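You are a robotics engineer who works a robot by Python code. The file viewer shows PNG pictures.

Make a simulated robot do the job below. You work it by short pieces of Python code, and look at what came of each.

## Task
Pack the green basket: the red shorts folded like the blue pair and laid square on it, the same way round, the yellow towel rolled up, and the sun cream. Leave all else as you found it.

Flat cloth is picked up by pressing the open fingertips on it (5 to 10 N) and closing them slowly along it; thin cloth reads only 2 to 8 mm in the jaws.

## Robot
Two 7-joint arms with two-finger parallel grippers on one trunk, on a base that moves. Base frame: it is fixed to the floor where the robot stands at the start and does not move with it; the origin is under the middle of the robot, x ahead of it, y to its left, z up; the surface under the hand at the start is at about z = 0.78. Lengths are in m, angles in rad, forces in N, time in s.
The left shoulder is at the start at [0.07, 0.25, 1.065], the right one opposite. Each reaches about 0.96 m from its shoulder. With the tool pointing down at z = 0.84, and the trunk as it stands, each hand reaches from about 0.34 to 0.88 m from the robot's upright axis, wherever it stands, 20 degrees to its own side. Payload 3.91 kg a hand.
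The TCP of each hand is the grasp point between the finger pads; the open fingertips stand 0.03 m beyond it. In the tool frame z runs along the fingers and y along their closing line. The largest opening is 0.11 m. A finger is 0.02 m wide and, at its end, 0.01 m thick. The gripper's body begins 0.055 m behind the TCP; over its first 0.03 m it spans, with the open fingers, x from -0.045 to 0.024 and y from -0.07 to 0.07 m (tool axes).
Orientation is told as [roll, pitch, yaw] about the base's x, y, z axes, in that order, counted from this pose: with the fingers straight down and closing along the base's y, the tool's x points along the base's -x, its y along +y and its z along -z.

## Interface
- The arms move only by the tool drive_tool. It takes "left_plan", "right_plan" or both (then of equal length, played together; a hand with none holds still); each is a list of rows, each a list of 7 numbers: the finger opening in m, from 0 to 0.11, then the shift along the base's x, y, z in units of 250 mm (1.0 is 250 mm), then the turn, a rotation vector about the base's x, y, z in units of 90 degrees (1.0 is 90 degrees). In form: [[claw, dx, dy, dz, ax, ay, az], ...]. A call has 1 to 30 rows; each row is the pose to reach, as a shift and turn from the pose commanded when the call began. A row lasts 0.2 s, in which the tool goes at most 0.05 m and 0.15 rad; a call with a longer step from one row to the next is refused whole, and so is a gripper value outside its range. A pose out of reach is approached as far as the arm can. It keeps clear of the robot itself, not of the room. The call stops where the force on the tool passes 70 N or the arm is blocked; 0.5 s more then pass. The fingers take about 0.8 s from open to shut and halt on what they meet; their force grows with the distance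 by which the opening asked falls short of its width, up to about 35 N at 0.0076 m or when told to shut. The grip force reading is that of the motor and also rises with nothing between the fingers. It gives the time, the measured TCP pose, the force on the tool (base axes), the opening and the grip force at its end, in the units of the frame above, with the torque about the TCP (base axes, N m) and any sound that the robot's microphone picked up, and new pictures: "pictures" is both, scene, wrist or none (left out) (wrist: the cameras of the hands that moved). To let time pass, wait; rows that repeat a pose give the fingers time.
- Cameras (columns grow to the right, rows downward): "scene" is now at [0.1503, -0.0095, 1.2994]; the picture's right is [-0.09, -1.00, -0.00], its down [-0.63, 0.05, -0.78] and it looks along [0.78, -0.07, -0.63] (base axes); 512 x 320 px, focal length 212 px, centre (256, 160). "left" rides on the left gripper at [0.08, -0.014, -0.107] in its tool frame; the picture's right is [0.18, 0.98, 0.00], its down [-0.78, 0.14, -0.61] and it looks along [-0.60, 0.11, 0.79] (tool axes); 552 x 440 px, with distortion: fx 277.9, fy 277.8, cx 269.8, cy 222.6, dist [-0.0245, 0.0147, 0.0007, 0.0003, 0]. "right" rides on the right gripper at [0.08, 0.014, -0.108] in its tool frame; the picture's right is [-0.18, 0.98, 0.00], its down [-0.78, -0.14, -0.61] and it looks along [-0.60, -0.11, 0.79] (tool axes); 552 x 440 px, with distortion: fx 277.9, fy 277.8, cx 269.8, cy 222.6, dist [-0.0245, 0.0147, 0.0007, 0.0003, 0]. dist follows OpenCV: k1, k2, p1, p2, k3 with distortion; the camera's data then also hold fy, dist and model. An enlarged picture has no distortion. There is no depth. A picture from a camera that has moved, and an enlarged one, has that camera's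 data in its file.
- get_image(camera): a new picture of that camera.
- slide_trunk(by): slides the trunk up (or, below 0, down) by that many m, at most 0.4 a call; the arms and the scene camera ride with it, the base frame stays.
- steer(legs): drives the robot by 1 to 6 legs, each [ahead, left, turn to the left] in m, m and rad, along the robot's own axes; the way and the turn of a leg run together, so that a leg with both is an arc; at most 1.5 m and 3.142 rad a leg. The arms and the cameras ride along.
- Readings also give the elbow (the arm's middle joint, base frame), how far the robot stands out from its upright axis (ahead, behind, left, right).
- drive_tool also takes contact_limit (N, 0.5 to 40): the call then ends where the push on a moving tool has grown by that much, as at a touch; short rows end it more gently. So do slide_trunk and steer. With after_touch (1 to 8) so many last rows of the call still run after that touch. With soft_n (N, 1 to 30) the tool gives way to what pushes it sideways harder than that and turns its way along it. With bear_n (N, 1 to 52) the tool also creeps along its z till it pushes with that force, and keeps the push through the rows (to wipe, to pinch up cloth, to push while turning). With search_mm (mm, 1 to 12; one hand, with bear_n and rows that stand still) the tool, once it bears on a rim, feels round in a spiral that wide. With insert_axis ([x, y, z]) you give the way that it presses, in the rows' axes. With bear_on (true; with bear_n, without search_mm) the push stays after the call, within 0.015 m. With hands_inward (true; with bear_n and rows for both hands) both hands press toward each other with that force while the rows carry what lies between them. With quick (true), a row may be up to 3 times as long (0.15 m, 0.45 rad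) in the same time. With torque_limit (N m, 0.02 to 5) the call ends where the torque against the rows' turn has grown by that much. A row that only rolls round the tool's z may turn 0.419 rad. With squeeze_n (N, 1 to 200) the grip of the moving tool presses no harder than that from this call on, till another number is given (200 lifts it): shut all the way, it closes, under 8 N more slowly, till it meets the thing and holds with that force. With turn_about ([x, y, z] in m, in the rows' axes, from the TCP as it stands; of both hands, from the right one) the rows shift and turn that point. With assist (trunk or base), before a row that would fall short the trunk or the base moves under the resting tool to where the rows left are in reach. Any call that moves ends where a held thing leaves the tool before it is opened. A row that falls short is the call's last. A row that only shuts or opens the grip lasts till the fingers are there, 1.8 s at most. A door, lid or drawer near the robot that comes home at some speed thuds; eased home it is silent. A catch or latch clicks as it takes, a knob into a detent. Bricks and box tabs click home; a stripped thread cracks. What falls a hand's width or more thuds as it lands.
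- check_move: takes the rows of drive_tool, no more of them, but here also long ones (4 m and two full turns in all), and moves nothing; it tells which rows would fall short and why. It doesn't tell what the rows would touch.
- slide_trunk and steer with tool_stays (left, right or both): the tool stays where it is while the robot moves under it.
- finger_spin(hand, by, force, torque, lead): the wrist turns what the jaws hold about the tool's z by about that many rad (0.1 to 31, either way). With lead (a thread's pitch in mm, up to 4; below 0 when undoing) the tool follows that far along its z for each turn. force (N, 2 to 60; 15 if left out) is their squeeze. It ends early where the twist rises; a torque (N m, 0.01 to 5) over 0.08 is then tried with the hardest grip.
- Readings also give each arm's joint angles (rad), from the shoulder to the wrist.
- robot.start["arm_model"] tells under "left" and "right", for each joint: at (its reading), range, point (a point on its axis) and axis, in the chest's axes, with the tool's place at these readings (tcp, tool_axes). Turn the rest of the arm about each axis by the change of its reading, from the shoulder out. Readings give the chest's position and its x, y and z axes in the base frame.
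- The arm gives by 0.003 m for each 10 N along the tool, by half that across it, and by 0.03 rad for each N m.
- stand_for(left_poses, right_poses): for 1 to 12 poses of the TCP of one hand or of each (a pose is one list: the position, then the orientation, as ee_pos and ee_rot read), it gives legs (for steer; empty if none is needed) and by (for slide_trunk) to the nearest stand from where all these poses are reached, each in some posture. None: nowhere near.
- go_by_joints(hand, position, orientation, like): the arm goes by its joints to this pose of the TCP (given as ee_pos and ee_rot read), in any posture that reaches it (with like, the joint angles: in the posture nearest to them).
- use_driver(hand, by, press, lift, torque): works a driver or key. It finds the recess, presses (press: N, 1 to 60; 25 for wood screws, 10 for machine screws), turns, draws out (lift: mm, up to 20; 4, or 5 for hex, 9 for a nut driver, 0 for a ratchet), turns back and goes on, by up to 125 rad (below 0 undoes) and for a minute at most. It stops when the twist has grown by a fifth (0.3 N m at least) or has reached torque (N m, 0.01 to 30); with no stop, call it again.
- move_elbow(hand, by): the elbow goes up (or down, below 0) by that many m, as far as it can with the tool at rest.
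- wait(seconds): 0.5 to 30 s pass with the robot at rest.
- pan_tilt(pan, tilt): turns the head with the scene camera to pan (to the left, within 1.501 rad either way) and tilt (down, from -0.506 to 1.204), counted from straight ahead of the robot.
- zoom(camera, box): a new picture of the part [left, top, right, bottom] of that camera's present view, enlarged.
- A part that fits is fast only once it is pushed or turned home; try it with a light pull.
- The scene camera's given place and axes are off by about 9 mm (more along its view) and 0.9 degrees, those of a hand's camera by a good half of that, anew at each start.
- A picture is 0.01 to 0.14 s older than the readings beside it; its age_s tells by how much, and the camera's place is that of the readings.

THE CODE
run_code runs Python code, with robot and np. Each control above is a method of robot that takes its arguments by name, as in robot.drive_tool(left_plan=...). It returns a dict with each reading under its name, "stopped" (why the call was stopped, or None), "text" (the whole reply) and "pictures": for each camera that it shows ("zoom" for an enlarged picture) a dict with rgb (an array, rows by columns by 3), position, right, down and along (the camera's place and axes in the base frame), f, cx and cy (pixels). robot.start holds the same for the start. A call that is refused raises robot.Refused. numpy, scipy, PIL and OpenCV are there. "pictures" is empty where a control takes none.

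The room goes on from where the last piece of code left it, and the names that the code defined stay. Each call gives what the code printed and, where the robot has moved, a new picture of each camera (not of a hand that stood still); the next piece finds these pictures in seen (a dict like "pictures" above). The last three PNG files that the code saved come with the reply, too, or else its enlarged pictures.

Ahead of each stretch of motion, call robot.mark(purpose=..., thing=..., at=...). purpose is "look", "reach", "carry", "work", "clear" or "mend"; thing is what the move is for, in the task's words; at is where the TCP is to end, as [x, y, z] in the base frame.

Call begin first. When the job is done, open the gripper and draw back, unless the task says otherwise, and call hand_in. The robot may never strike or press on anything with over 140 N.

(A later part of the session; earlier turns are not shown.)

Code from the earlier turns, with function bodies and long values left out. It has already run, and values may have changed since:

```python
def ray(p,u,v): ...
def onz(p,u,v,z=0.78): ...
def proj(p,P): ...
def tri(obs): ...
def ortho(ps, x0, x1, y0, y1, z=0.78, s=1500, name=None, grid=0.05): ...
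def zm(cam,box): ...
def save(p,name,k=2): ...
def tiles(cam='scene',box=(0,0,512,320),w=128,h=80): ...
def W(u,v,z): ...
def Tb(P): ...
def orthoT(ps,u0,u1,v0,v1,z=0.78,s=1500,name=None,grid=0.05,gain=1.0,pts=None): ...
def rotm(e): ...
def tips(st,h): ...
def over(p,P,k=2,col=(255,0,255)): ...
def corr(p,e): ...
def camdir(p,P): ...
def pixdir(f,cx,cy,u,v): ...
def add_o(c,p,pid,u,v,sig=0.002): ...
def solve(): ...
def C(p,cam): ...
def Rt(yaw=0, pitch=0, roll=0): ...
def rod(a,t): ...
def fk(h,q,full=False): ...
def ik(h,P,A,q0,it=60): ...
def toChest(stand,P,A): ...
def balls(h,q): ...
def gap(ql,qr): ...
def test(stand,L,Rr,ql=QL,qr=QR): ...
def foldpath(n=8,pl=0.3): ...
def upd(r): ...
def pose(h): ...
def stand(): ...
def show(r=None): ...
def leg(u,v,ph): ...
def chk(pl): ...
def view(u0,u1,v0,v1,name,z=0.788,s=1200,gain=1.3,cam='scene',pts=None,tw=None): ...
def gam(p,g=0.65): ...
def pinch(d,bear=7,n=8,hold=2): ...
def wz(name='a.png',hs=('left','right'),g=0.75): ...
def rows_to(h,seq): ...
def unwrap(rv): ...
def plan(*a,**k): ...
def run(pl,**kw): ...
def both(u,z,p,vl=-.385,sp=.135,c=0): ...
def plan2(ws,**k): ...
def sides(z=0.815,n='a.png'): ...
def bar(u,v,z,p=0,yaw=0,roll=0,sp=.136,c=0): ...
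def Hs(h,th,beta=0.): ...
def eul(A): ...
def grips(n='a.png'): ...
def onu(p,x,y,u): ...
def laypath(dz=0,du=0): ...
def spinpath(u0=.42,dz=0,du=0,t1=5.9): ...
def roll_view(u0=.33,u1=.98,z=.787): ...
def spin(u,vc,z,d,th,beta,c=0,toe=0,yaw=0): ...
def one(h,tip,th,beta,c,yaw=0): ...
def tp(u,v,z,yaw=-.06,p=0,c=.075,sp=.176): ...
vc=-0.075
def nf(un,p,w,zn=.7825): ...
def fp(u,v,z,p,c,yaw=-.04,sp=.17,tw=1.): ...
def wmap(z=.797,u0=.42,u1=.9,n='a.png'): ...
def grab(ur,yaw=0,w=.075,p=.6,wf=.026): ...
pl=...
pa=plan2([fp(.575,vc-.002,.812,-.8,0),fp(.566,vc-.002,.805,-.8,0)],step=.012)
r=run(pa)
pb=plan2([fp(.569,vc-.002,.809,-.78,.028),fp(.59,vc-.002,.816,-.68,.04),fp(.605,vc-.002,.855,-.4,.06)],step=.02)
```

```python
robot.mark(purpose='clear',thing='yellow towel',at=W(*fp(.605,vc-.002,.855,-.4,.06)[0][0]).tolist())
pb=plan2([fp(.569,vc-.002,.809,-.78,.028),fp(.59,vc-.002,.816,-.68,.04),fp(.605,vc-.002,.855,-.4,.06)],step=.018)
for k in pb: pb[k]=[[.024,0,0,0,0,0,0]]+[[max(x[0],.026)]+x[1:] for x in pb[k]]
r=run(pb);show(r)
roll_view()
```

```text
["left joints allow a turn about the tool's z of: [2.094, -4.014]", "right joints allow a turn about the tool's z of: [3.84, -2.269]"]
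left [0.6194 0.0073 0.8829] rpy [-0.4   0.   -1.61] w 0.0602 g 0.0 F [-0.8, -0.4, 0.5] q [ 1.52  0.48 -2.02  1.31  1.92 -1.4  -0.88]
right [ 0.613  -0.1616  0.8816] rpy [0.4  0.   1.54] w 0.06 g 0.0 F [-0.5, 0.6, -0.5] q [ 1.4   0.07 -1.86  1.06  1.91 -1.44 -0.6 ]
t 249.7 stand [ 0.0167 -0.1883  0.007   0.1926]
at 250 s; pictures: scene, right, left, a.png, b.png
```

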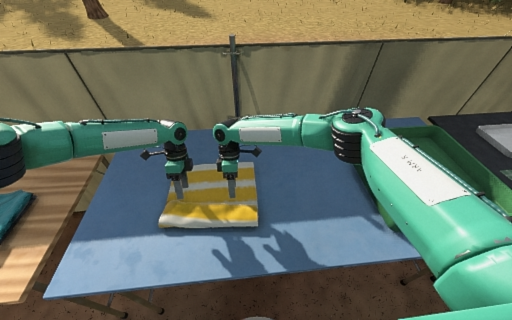

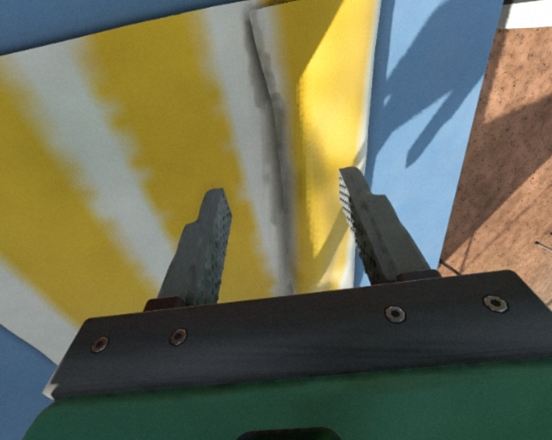

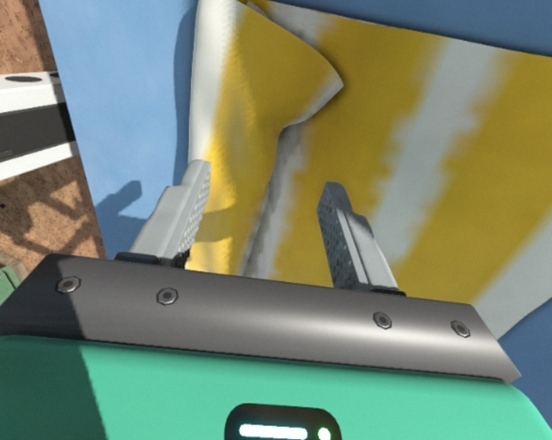

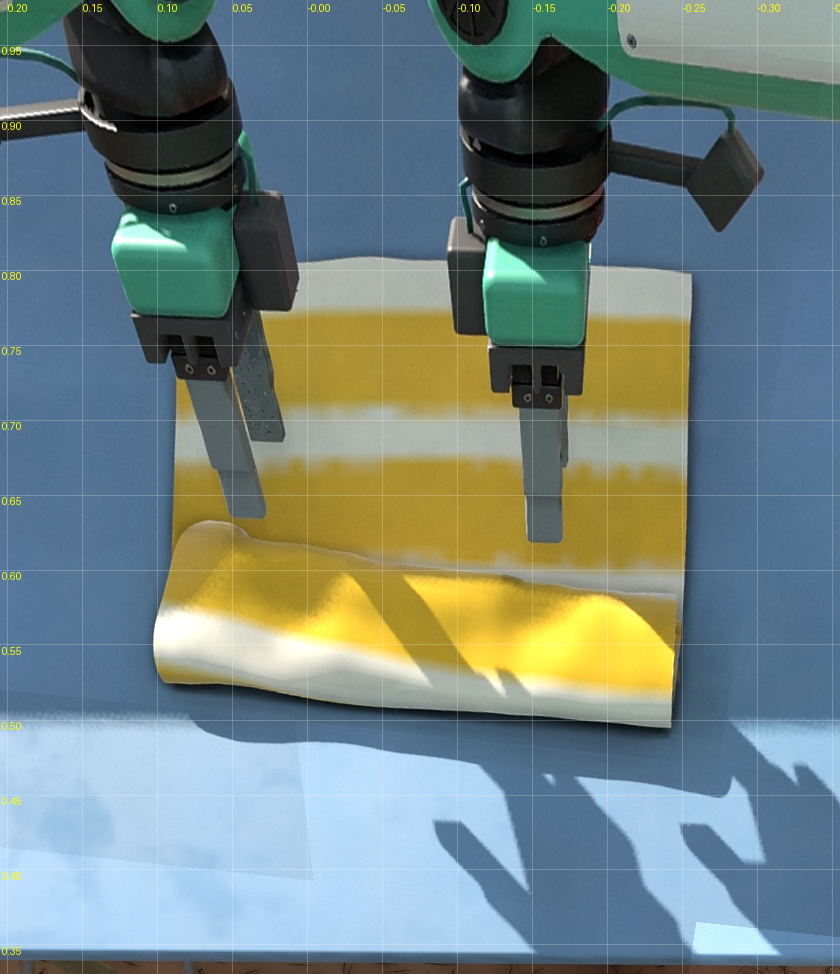

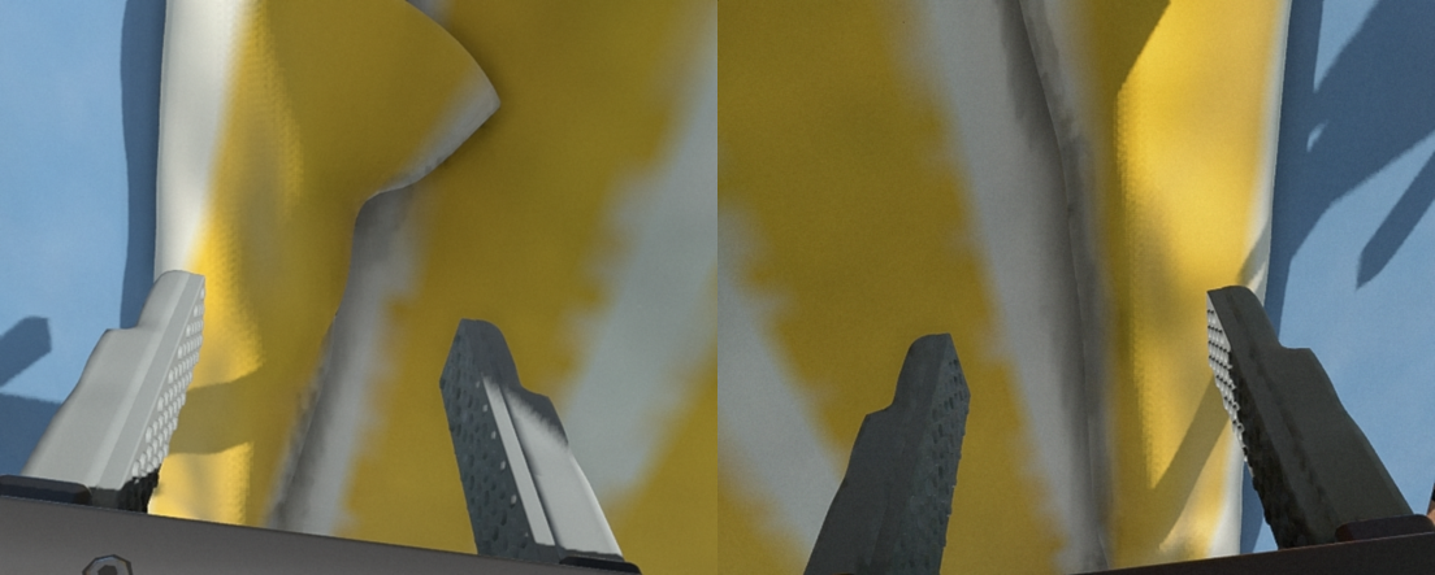

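```python
ur=.506
for p in(.6,.7,.8):
    c0=nf(ur-.016,p,.075)
    pl=plan2([fp(.56,vc,.872,0.1,.07,-.06),fp(c0[0]-.02,vc,c0[1]+.035,p,.075,-.08),fp(c0[0],vc,c0[1],p,.075,-.08),fp(ur-.045,vc,.81,p,0,-.06)])
    print(p);chk(pl)
```

```text
0.6
13 rows: every row is in reach
0.7
13 rows: every row is in reach
0.8
14 rows: every row is in reach
at 250 s; pictures: scene
```

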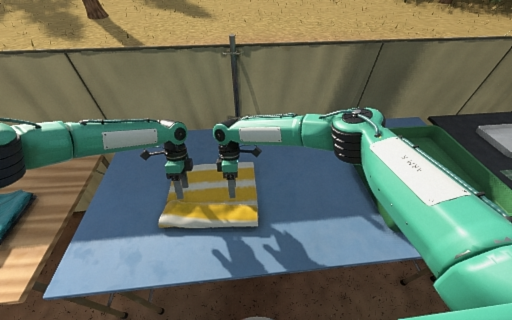

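```python
p=.7;c0=nf(ur-.016,p,.08)
robot.mark(purpose='reach',thing='yellow towel',at=W(*fp(c0[0],vc,c0[1],p,.08,-.08)[0][0]).tolist())
r=run(plan2([fp(.56,vc,.872,0.1,.07,-.06),fp(c0[0]-.012,vc,c0[1]+.03,p,.08,-.08)]));show(r)
wmap(u0=.42,u1=.85)
```

```text
["left joints allow a turn about the tool's z of: [3.491, -4.712]", "right joints allow a turn about the tool's z of: [3.84, -4.189]"]
left [0.5066 0.0113 0.8695] rpy [ 0.7   0.   -1.64] w 0.0793 g 0.1 F [-0.1, -0.5, 0.4] q [ 1.41  0.82 -2.19  2.21  0.21 -1.16  0.28]
right [ 0.4927 -0.159   0.8707] rpy [-0.7  -0.01  1.49] w 0.079 g 0.0 F [-0.2, 0.8, -0.9] q [ 1.56 -0.01 -2.26  1.94  0.67 -1.4   0.81]
t 252.2 stand [ 0.0167 -0.1883  0.007   0.194 ]
at 252 s; pictures: scene, right, left, a.png
```

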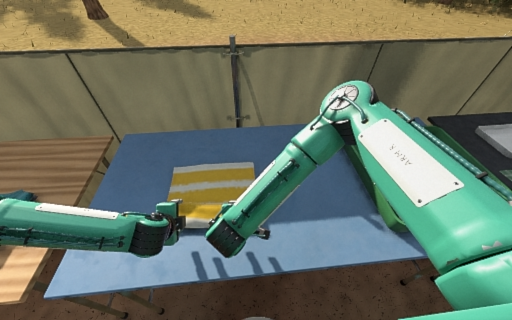

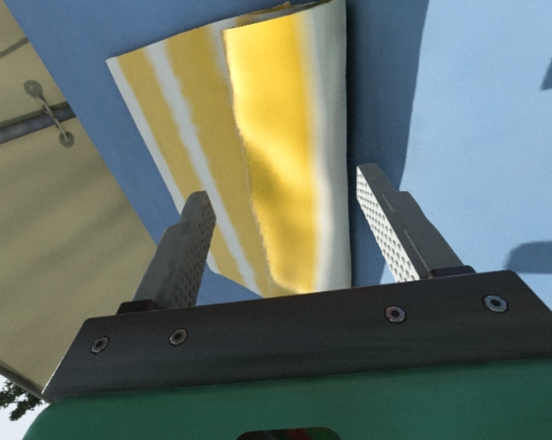

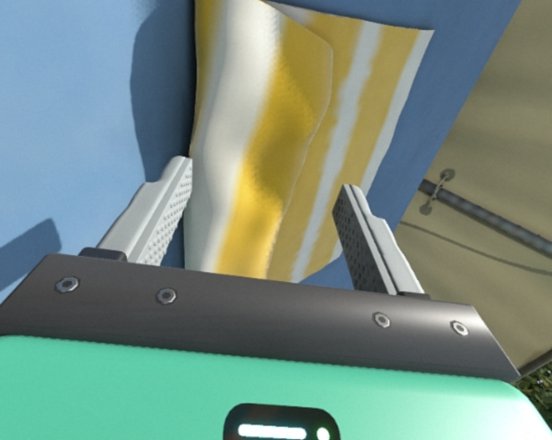

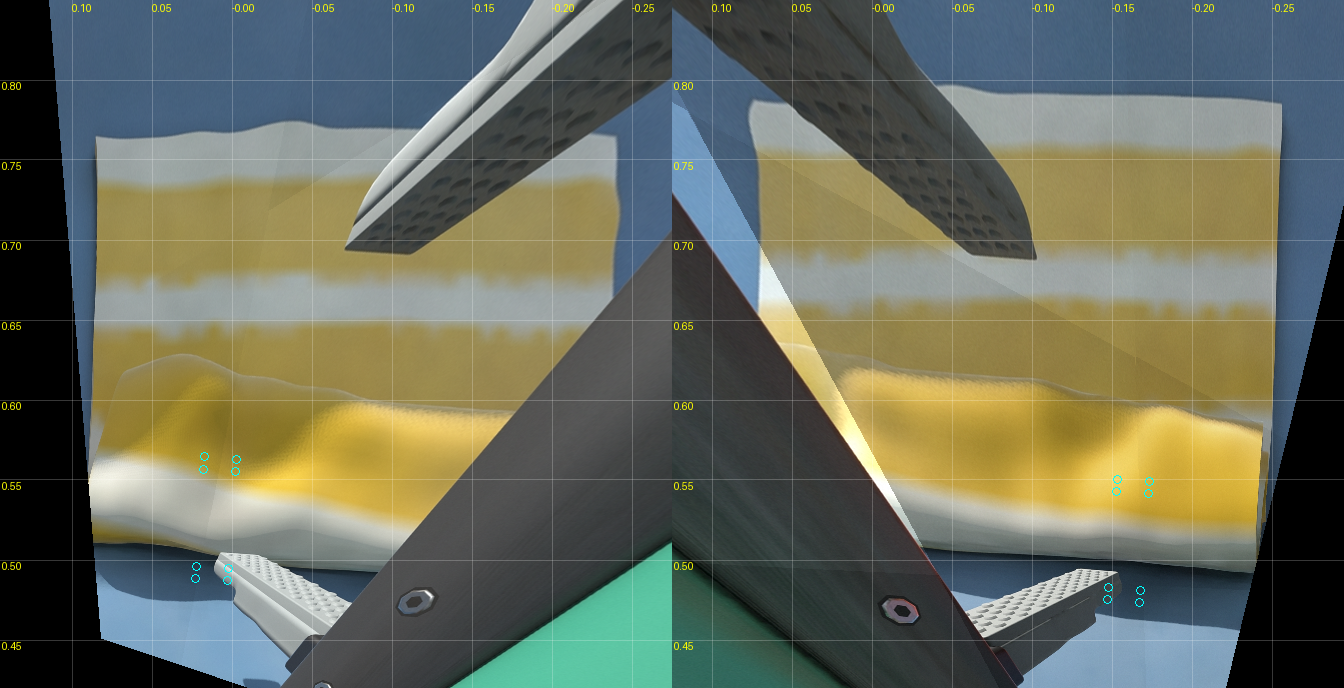

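```python
def grab2(ur,yaw=0,w=.08,p0=.62,p=.7,wf=.028,deep=.009):
    a=nf(ur-.018,p0,w);b=nf(ur+deep,p,wf);m=nf(ur-.002,p0,.055)
    r=run(plan2([fp(a[0]-.003,vc,a[1]+.012,p0,w,yaw),fp(a[0],vc,a[1],p0,w,yaw)],step=.02),squeeze_n=12)
    if r['stopped']: return r
    pl=plan2([fp(m[0],vc,m[1],p0,.055,yaw),fp(b[0],vc,b[1],p,wf,yaw)],n=6,ease=False)
    for k in pl: pl[k]+=[[c]+pl[k][-1][1:] for c in (.014,0,0)]
    return run(pl)
ur=.505
robot.mark(purpose='reach',thing='yellow towel',at=W(*fp(ur+.024,vc,.8,.7,0,-.06)[0][0]).tolist())
r=grab2(ur,-.06);show(r)
roll_view()
```

```text
["left joints allow a turn about the tool's z of: [3.665, -4.712]", "right joints allow a turn about the tool's z of: [3.84, -4.014]"]
left [0.5201 0.0117 0.8238] rpy [ 0.69 -0.   -1.63] w 0.0097 g 10.1 F [-0.6, -0.4, 0.8] q [ 1.33  0.77 -2.19  2.08  0.15 -1.11  0.33]
right [ 0.5107 -0.1587  0.8237] rpy [-0.7  -0.    1.51] w 0.014 g 9.2 F [-0.1, 0.4, 1.8] q [ 1.42  0.04 -2.25  1.82  0.56 -1.36  0.71]
t 259.0 stand [ 0.0167 -0.1883  0.007   0.1955]
at 259 s; pictures: scene, right, left, a.png, b.png
```

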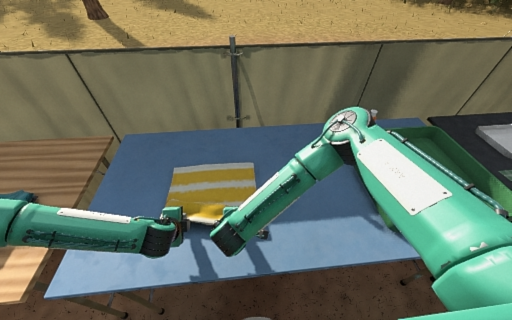

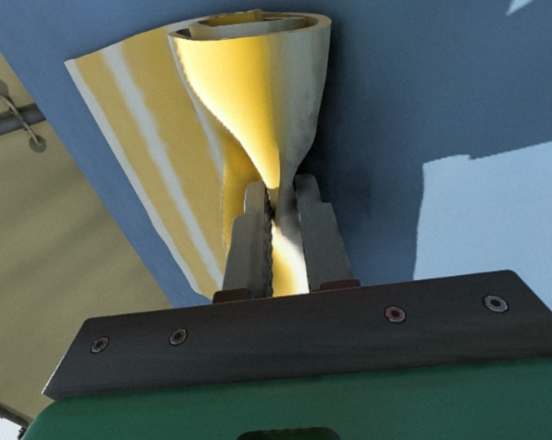

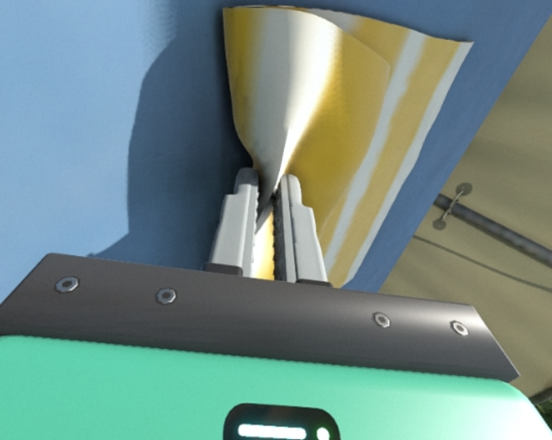

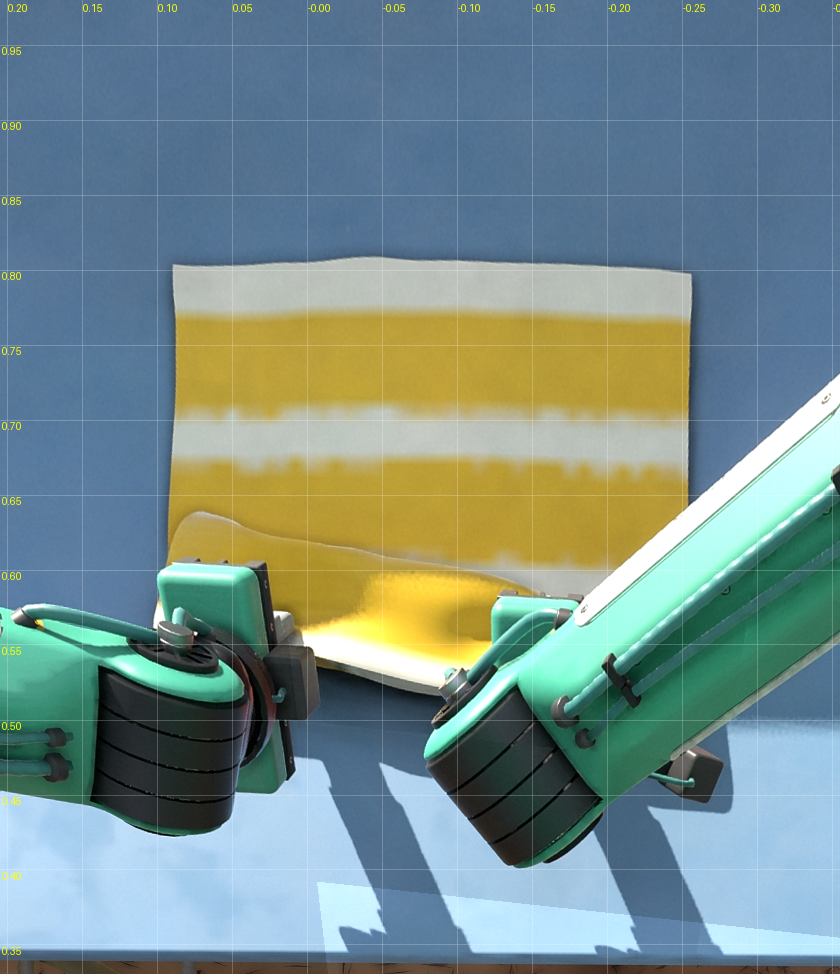

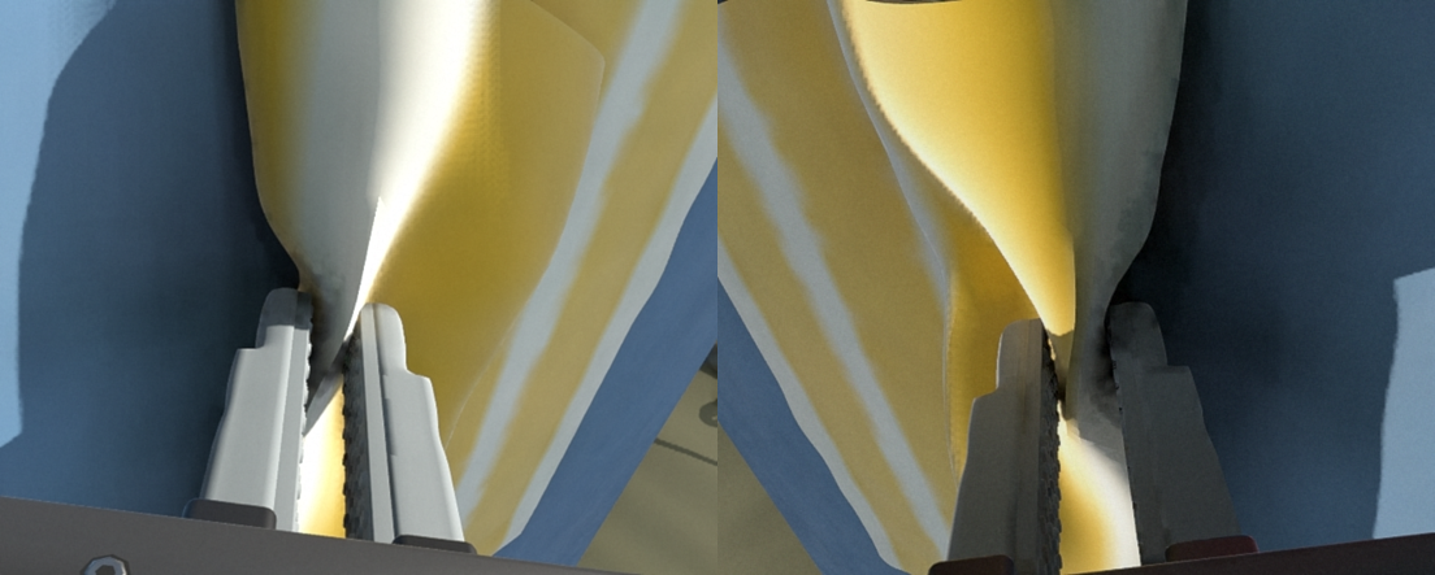

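```python
y=-.06
pa=plan2([fp(.505,vc,.807,.66,0,y),fp(.458,vc,.813,.58,0,y),fp(.468,vc,.84,.3,0,y),fp(.508,vc,.858,-.1,0,y),fp(.55,vc,.85,-.5,0,-.05),fp(.575,vc,.826,-.8,0,-.04),fp(.568,vc,.808,-.8,0,-.04)],step=.022)
if chk(pa):
    robot.mark(purpose='work',thing='yellow towel',at=W(*fp(.568,vc,.808,-.8,0)[0][0]).tolist())
    r=run(pa);show(r)
    roll_view()
```

```text
17 rows: every row is in reach
["left joints allow a turn about the tool's z of: [1.92, -4.189]", "right joints allow a turn about the tool's z of: [4.014, -2.094]"]
left [0.5937 0.0081 0.829 ] rpy [-0.8   0.   -1.62] w 0.0065 g 12.1 F [0.2, -0.7, 2.2] q [ 1.34  0.32 -2.05  0.93  2.13 -1.7  -1.09]
right [ 0.5877 -0.1604  0.8302] rpy [0.8  0.   1.53] w 0.0132 g 10.2 F [1.3, 0.9, 6.0] q [ 1.2  -0.1  -1.8   0.58  2.06 -1.77 -0.85]
t 262.9 stand [ 0.0167 -0.1883  0.007   0.1945]
at 263 s; pictures: scene, right, left, a.png, b.png
```

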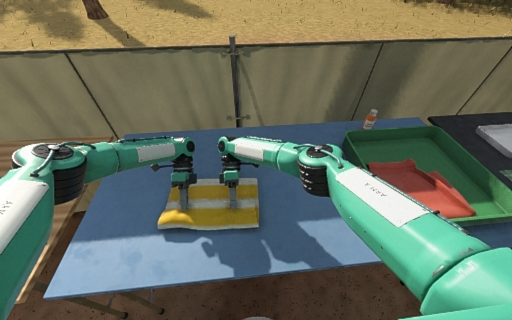

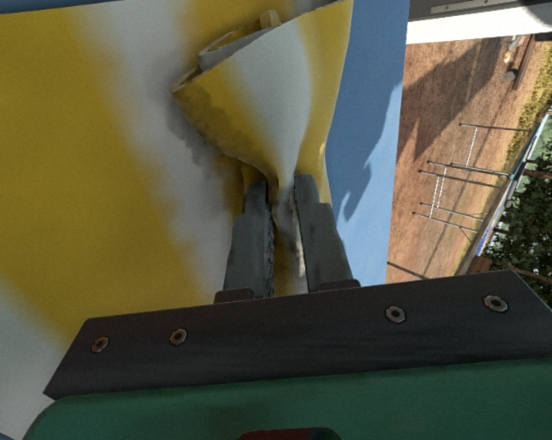

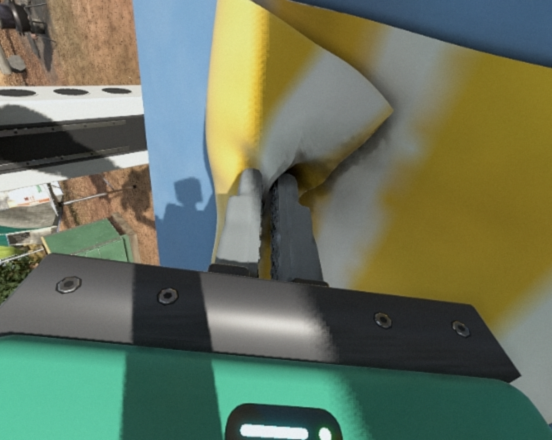

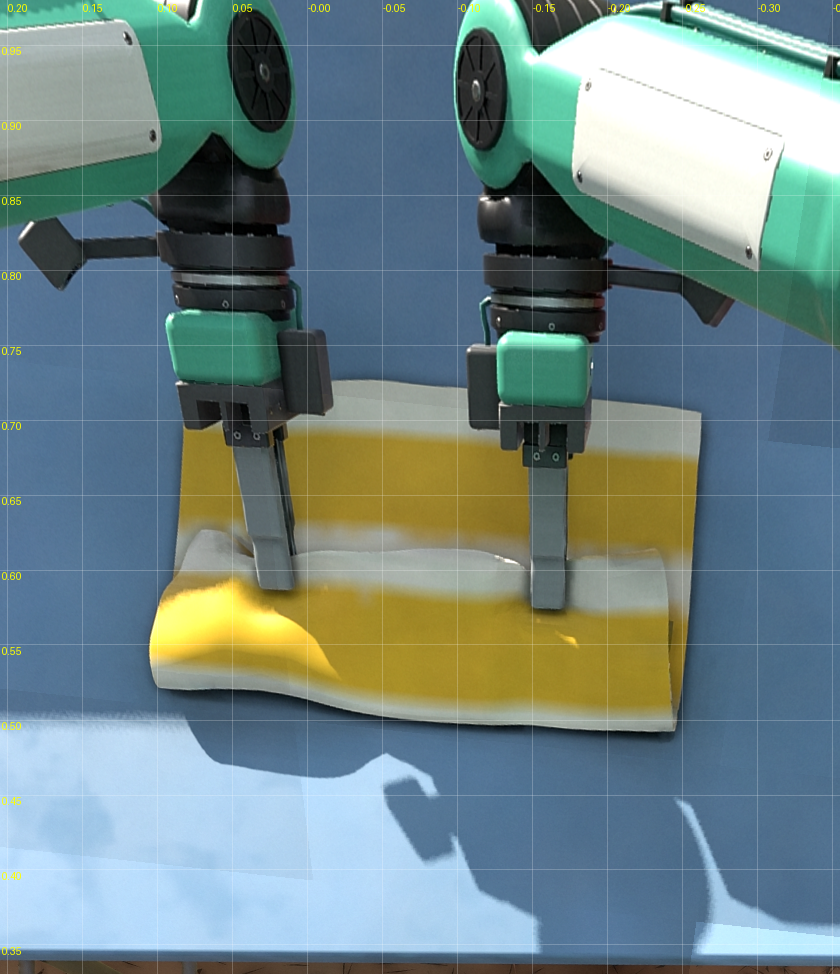

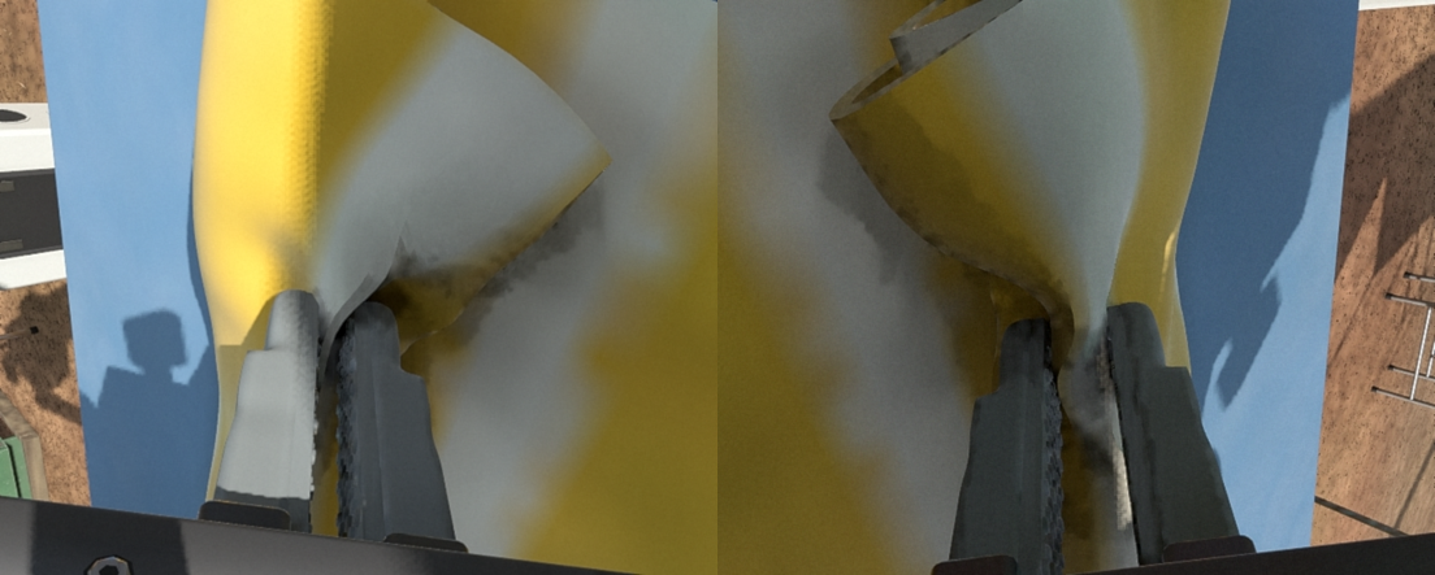

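```python
save(zm('right',[150,0,380,184]),'a.png',2)
save(zm('left',[190,0,420,184]),'b.png',2)
save(zm('scene',[215,185,285,235]),'c.png',2)
```

```text
at 263 s; pictures: a.png, b.png, c.png
```

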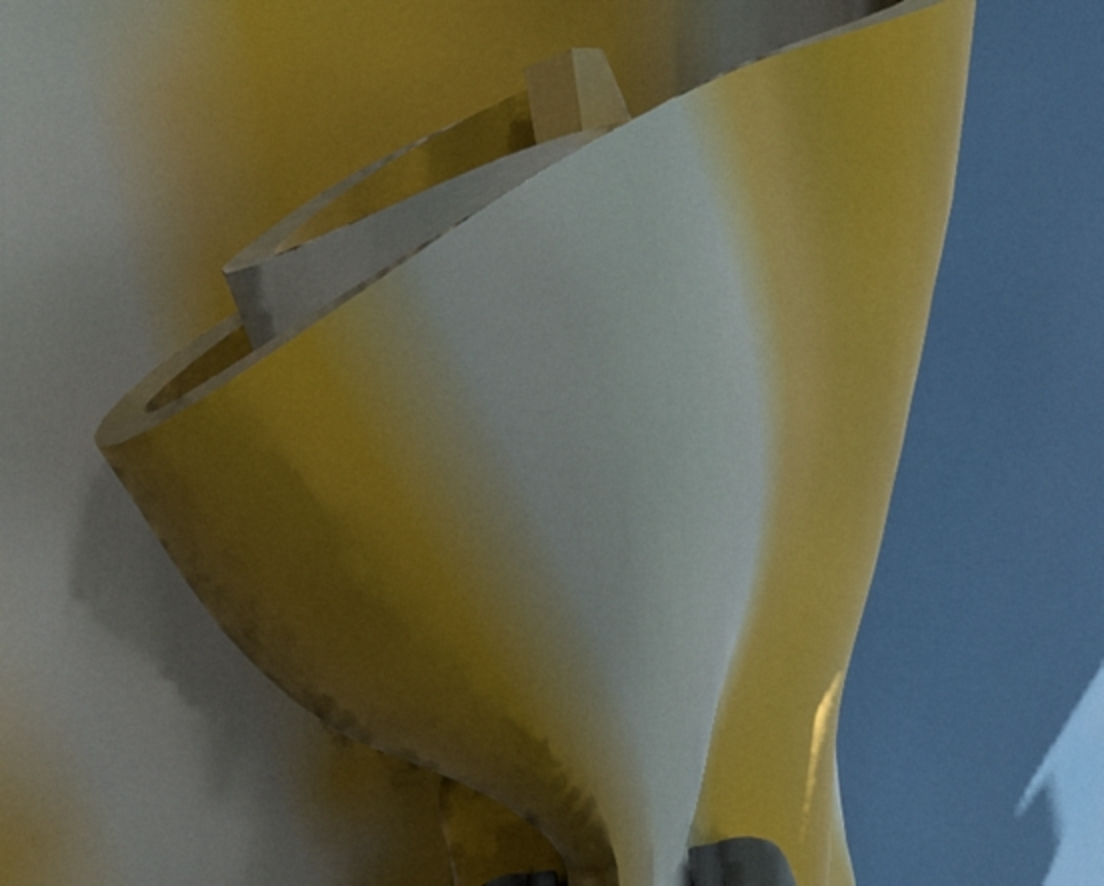

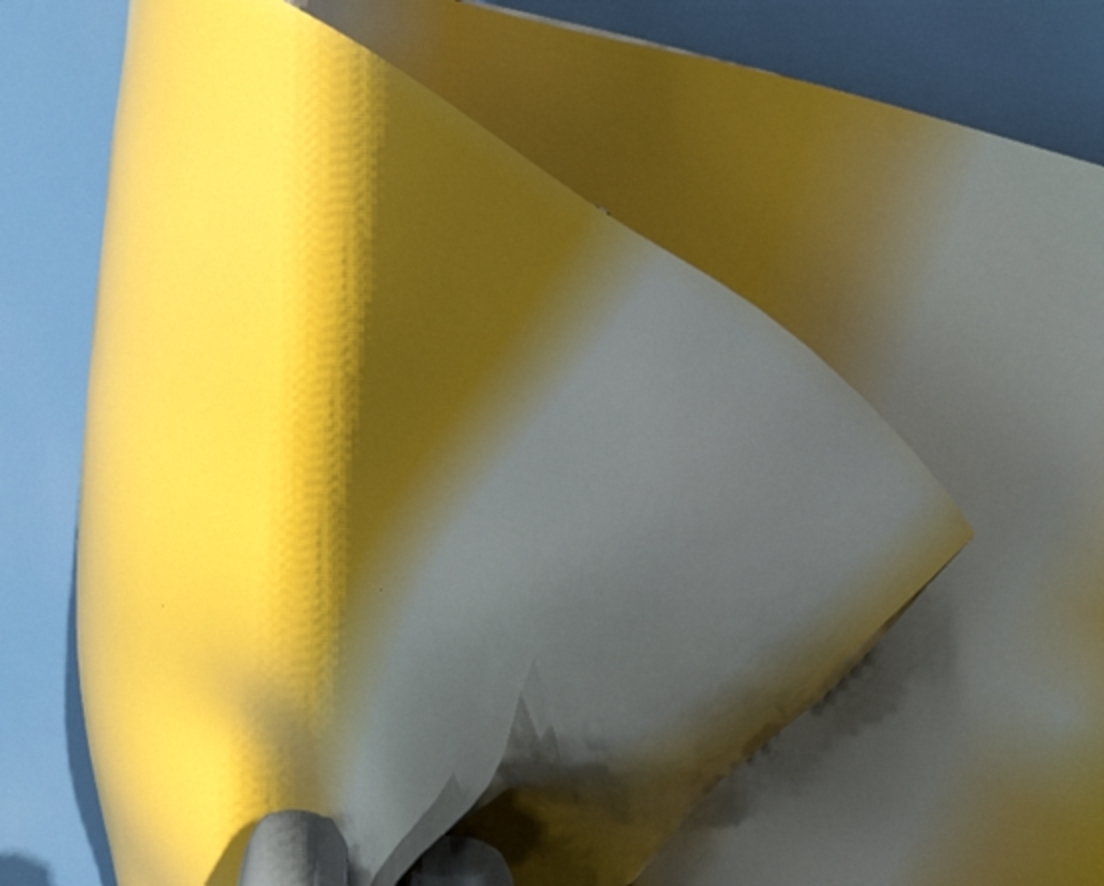

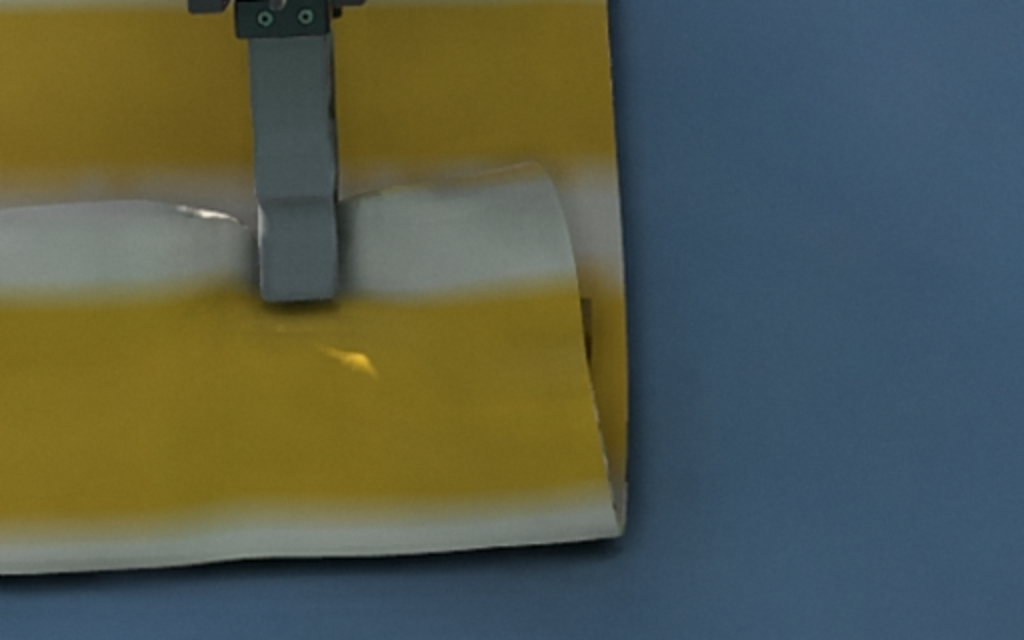

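```python
pb=plan2([fp(.572,vc,.813,-.78,.03),fp(.593,vc,.82,-.68,.04),fp(.607,vc,.858,-.4,.06),fp(.58,vc,.872,-.05,.07,sp=.38)],step=.025)
for k in pb: pb[k]=[[.026,0,0,0,0,0,0]]+[[max(x[0],.028)]+x[1:] for x in pb[k]]
if chk(pb):
    robot.mark(purpose='clear',thing='yellow towel',at=W(*fp(.58,vc,.872,-.05,.07,sp=.38)[0][0]).tolist())
    r=run(pb);show(r)
    view(.38,.85,vc-.28,vc+.28,'a.png',z=.787,s=1500,tw=(88,55))
    def zat(h,P,half=45):
        p=C(robot.get_image(camera=h)['pictures'][h],h);c=proj(p,np.array([P]))[0]
        Wd,H=(512,320) if h=='scene' else (552,440)
        hw=half*Wd/H;x=np.clip(c[0],hw,Wd-hw);y=np.clip(c[1],half,H-half)
        return zm(h,[x-hw,y-half,x+hw,y+half])
    save(np.hstack([zat('left',W(.56,.09,.805),75)['rgb'],zat('right',W(.55,-.24,.805),75)['rgb']]),'b.png',1.5)
```

```text
11 rows: every row is in reach
["left joints allow a turn about the tool's z of: [2.094, -3.84]", "right joints allow a turn about the tool's z of: [3.316, -2.618]"]
left [0.5888 0.1156 0.901 ] rpy [-0.05 -0.   -1.61] w 0.07 g 0.1 F [-0.8, 0.2, 0.2] q [ 1.66  0.84 -2.14  1.71  1.6  -1.1  -0.78]
right [ 0.5717 -0.2655  0.9005] rpy [0.04 0.01 1.53] w 0.069 g 0.0 F [0.0, 0.7, -0.6] q [ 1.54  0.42 -1.97  1.68  1.53 -1.18 -0.26]
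t 271.9 stand [ 0.0167 -0.1883  0.007   0.195 ]
at 272 s; pictures: scene, right, left, a.png, b.png
```

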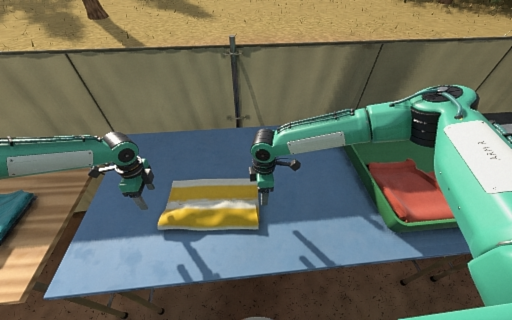

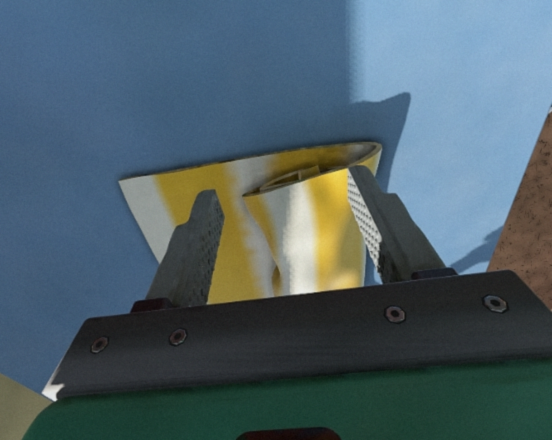

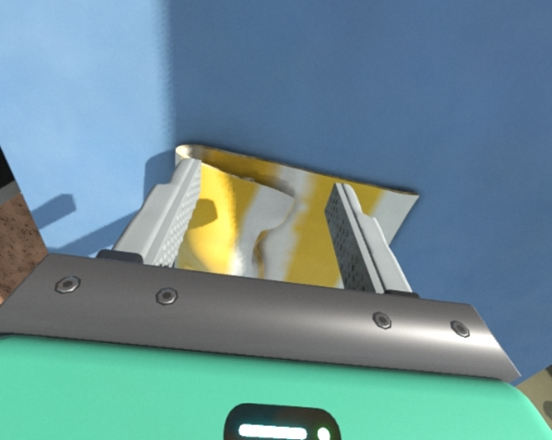

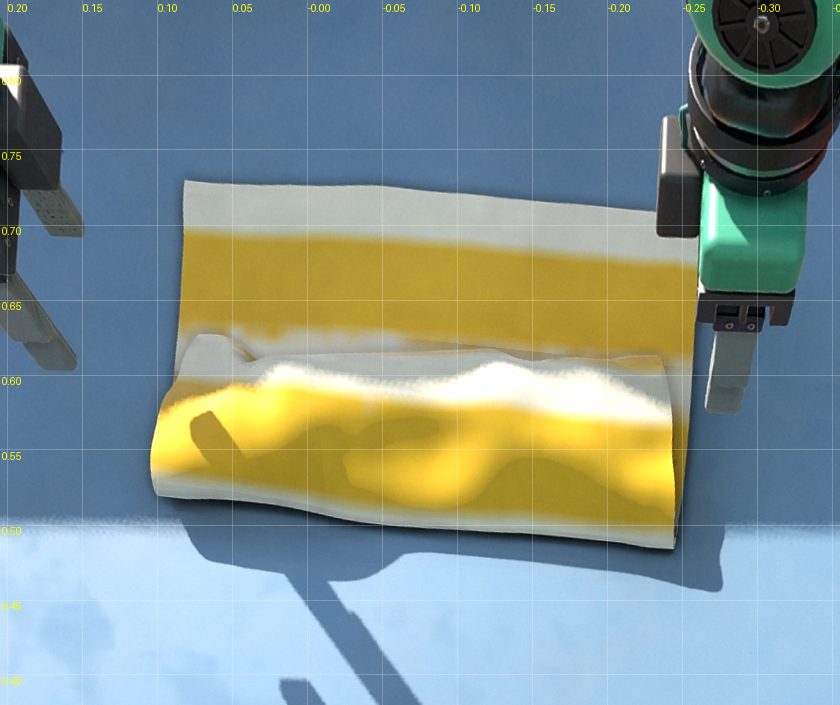

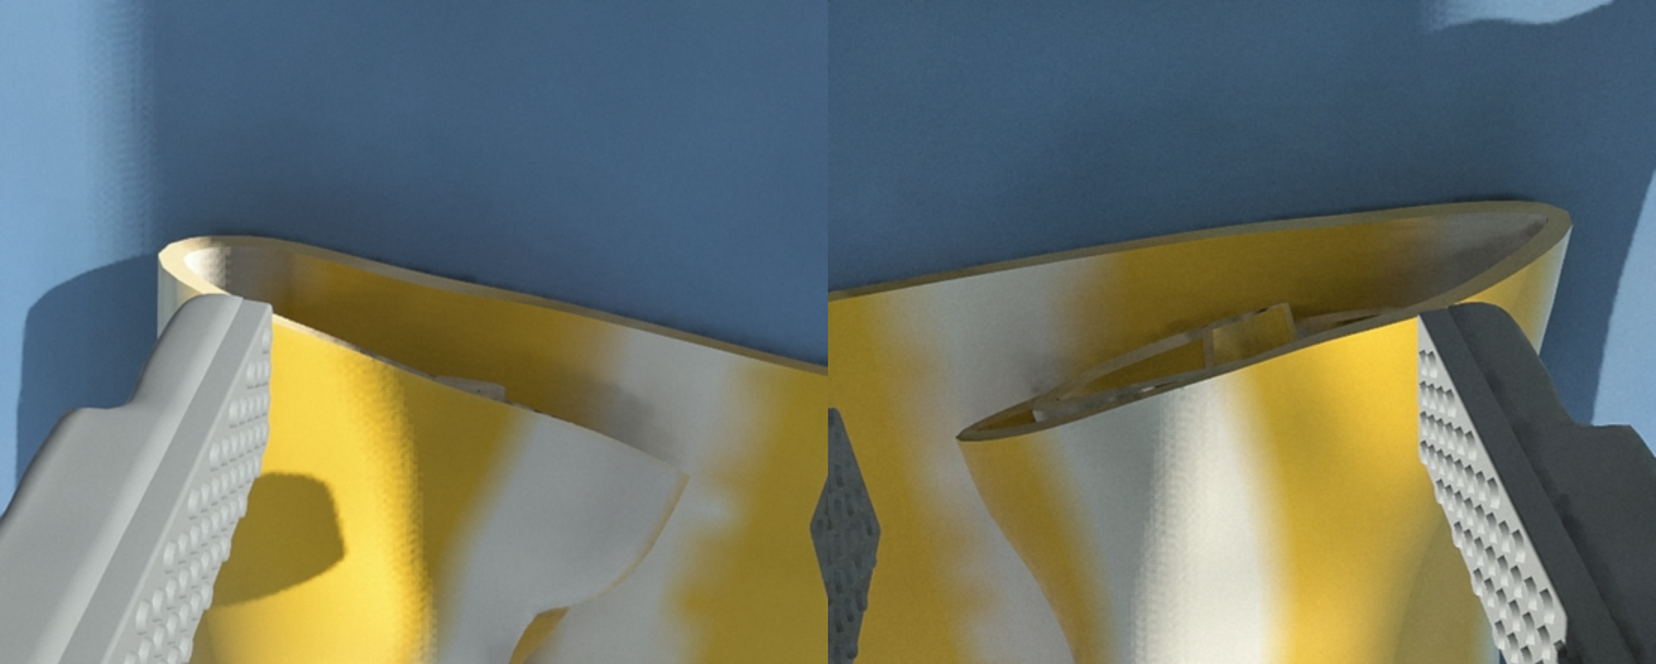

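```python
def ff(uf,p,w,zn=.789): return (uf-(w/2+.013)*np.cos(p), zn+(w/2+.013)*np.sin(p))
uf=.598;vc=-.073
c0=ff(uf+.018,.6,.08)
pl=plan2([fp(c0[0]+.008,vc,c0[1]+.025,-.6,.08,-.02)])
if chk(pl):
    robot.mark(purpose='mend',thing='yellow towel',at=W(*fp(c0[0],vc,c0[1],-.6,.08)[0][0]).tolist())
    r=run(pl);show(r)
    wmap(z=.8,u0=.42,u1=.78)
```

```text
6 rows: every row is in reach
["left joints allow a turn about the tool's z of: [2.094, -4.014]", "right joints allow a turn about the tool's z of: [3.84, -2.269]"]
left [0.5989 0.0121 0.8685] rpy [-0.6  -0.   -1.59] w 0.08 g 0.0 F [-1.0, 0.1, 0.3] q [ 1.47  0.44 -2.06  1.2   2.07 -1.52 -0.95]
right [ 0.5968 -0.1578  0.8679] rpy [ 0.6  -0.    1.55] w 0.08 g 0.0 F [0.0, 0.6, -0.9] q [ 1.32  0.02 -1.82  0.9   2.01 -1.59 -0.7 ]
t 273.8 stand [ 0.0167 -0.1883  0.007   0.1932]
at 274 s; pictures: scene, right, left, a.png
```

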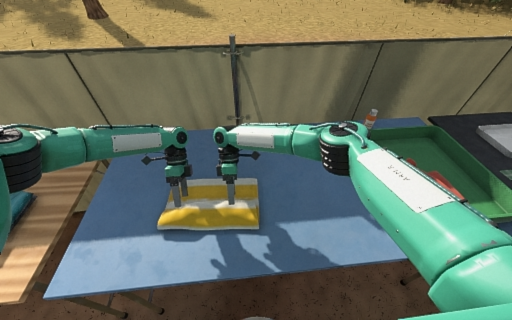

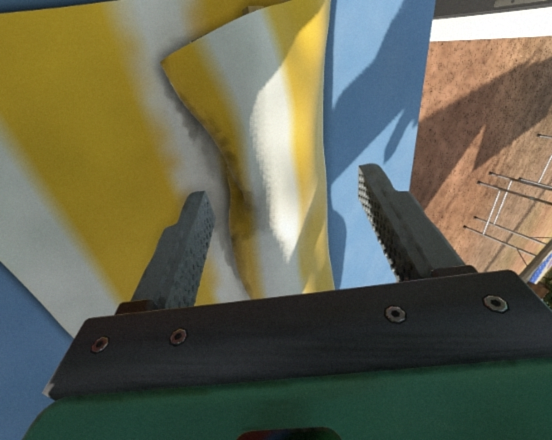

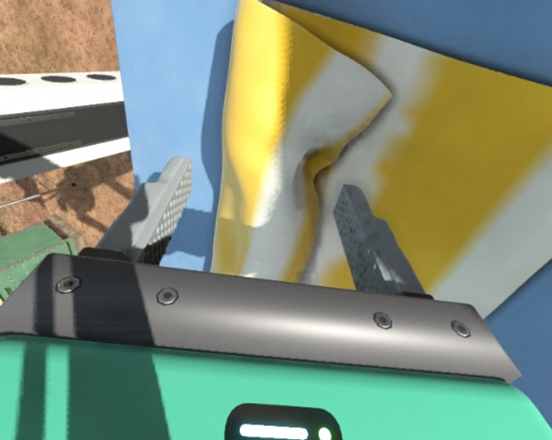

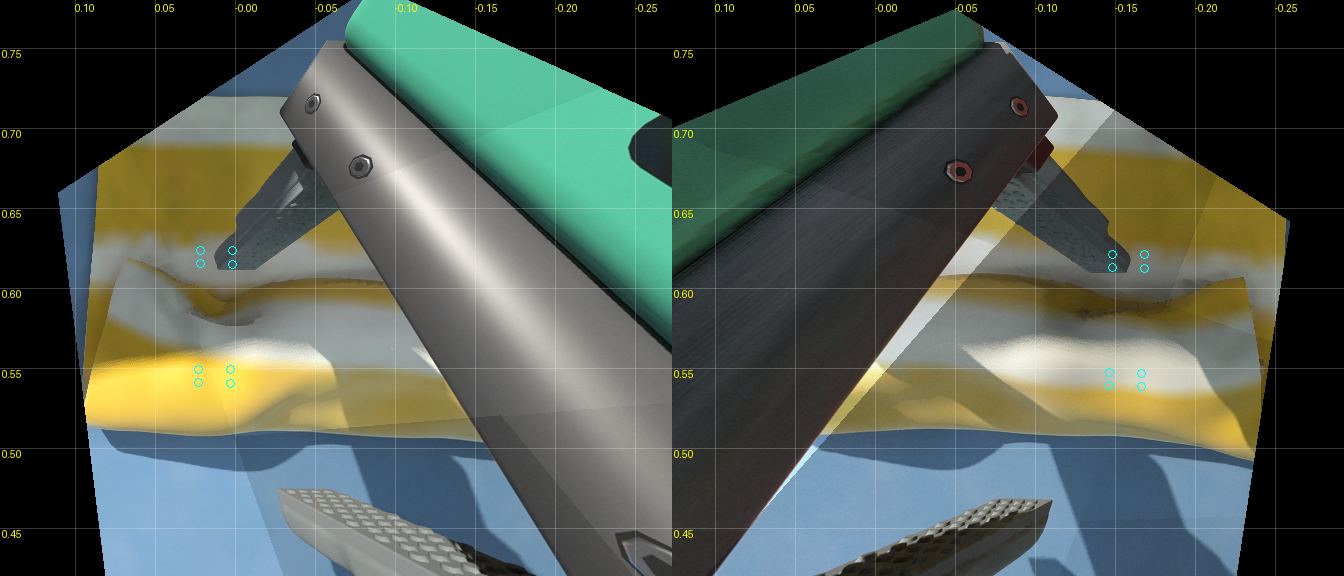

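```python
uf=.594;y=-.02
a=ff(uf+.018,.55,.08);m=ff(uf+.002,.55,.055);b=ff(uf-.009,.62,.028)
r=run(plan2([fp(a[0]+.002,vc,a[1]+.01,-.55,.08,y),fp(a[0],vc,a[1],-.55,.08,y)],step=.02),squeeze_n=12)
pl=plan2([fp(m[0],vc,m[1],-.55,.055,y),fp(b[0],vc,b[1],-.62,.028,y)],n=6,ease=False)
for k in pl: pl[k]+=[[c]+pl[k][-1][1:] for c in (.014,0,0)]
r=run(pl);show(r);print(b)
roll_view(.38,.85)
```

```text
["left joints allow a turn about the tool's z of: [2.094, -4.014]", "right joints allow a turn about the tool's z of: [3.84, -2.269]"]
left [0.582  0.0112 0.8296] rpy [-0.62  0.   -1.59] w 0.0145 g 10.1 F [-0.9, 0.0, 1.0] q [ 1.41  0.43 -2.07  1.19  2.05 -1.48 -0.96]
right [ 0.5792 -0.1587  0.8297] rpy [0.62 0.   1.55] w 0.0175 g 9.4 F [-0.2, 0.6, -0.3] q [ 1.26  0.01 -1.84  0.88  1.99 -1.56 -0.72]
t 280.6 stand [ 0.0167 -0.1883  0.007   0.1933]
(np.float64(0.5630252816701116), np.float64(0.8046879493345073))
at 281 s; pictures: scene, right, left, a.png, b.png
```

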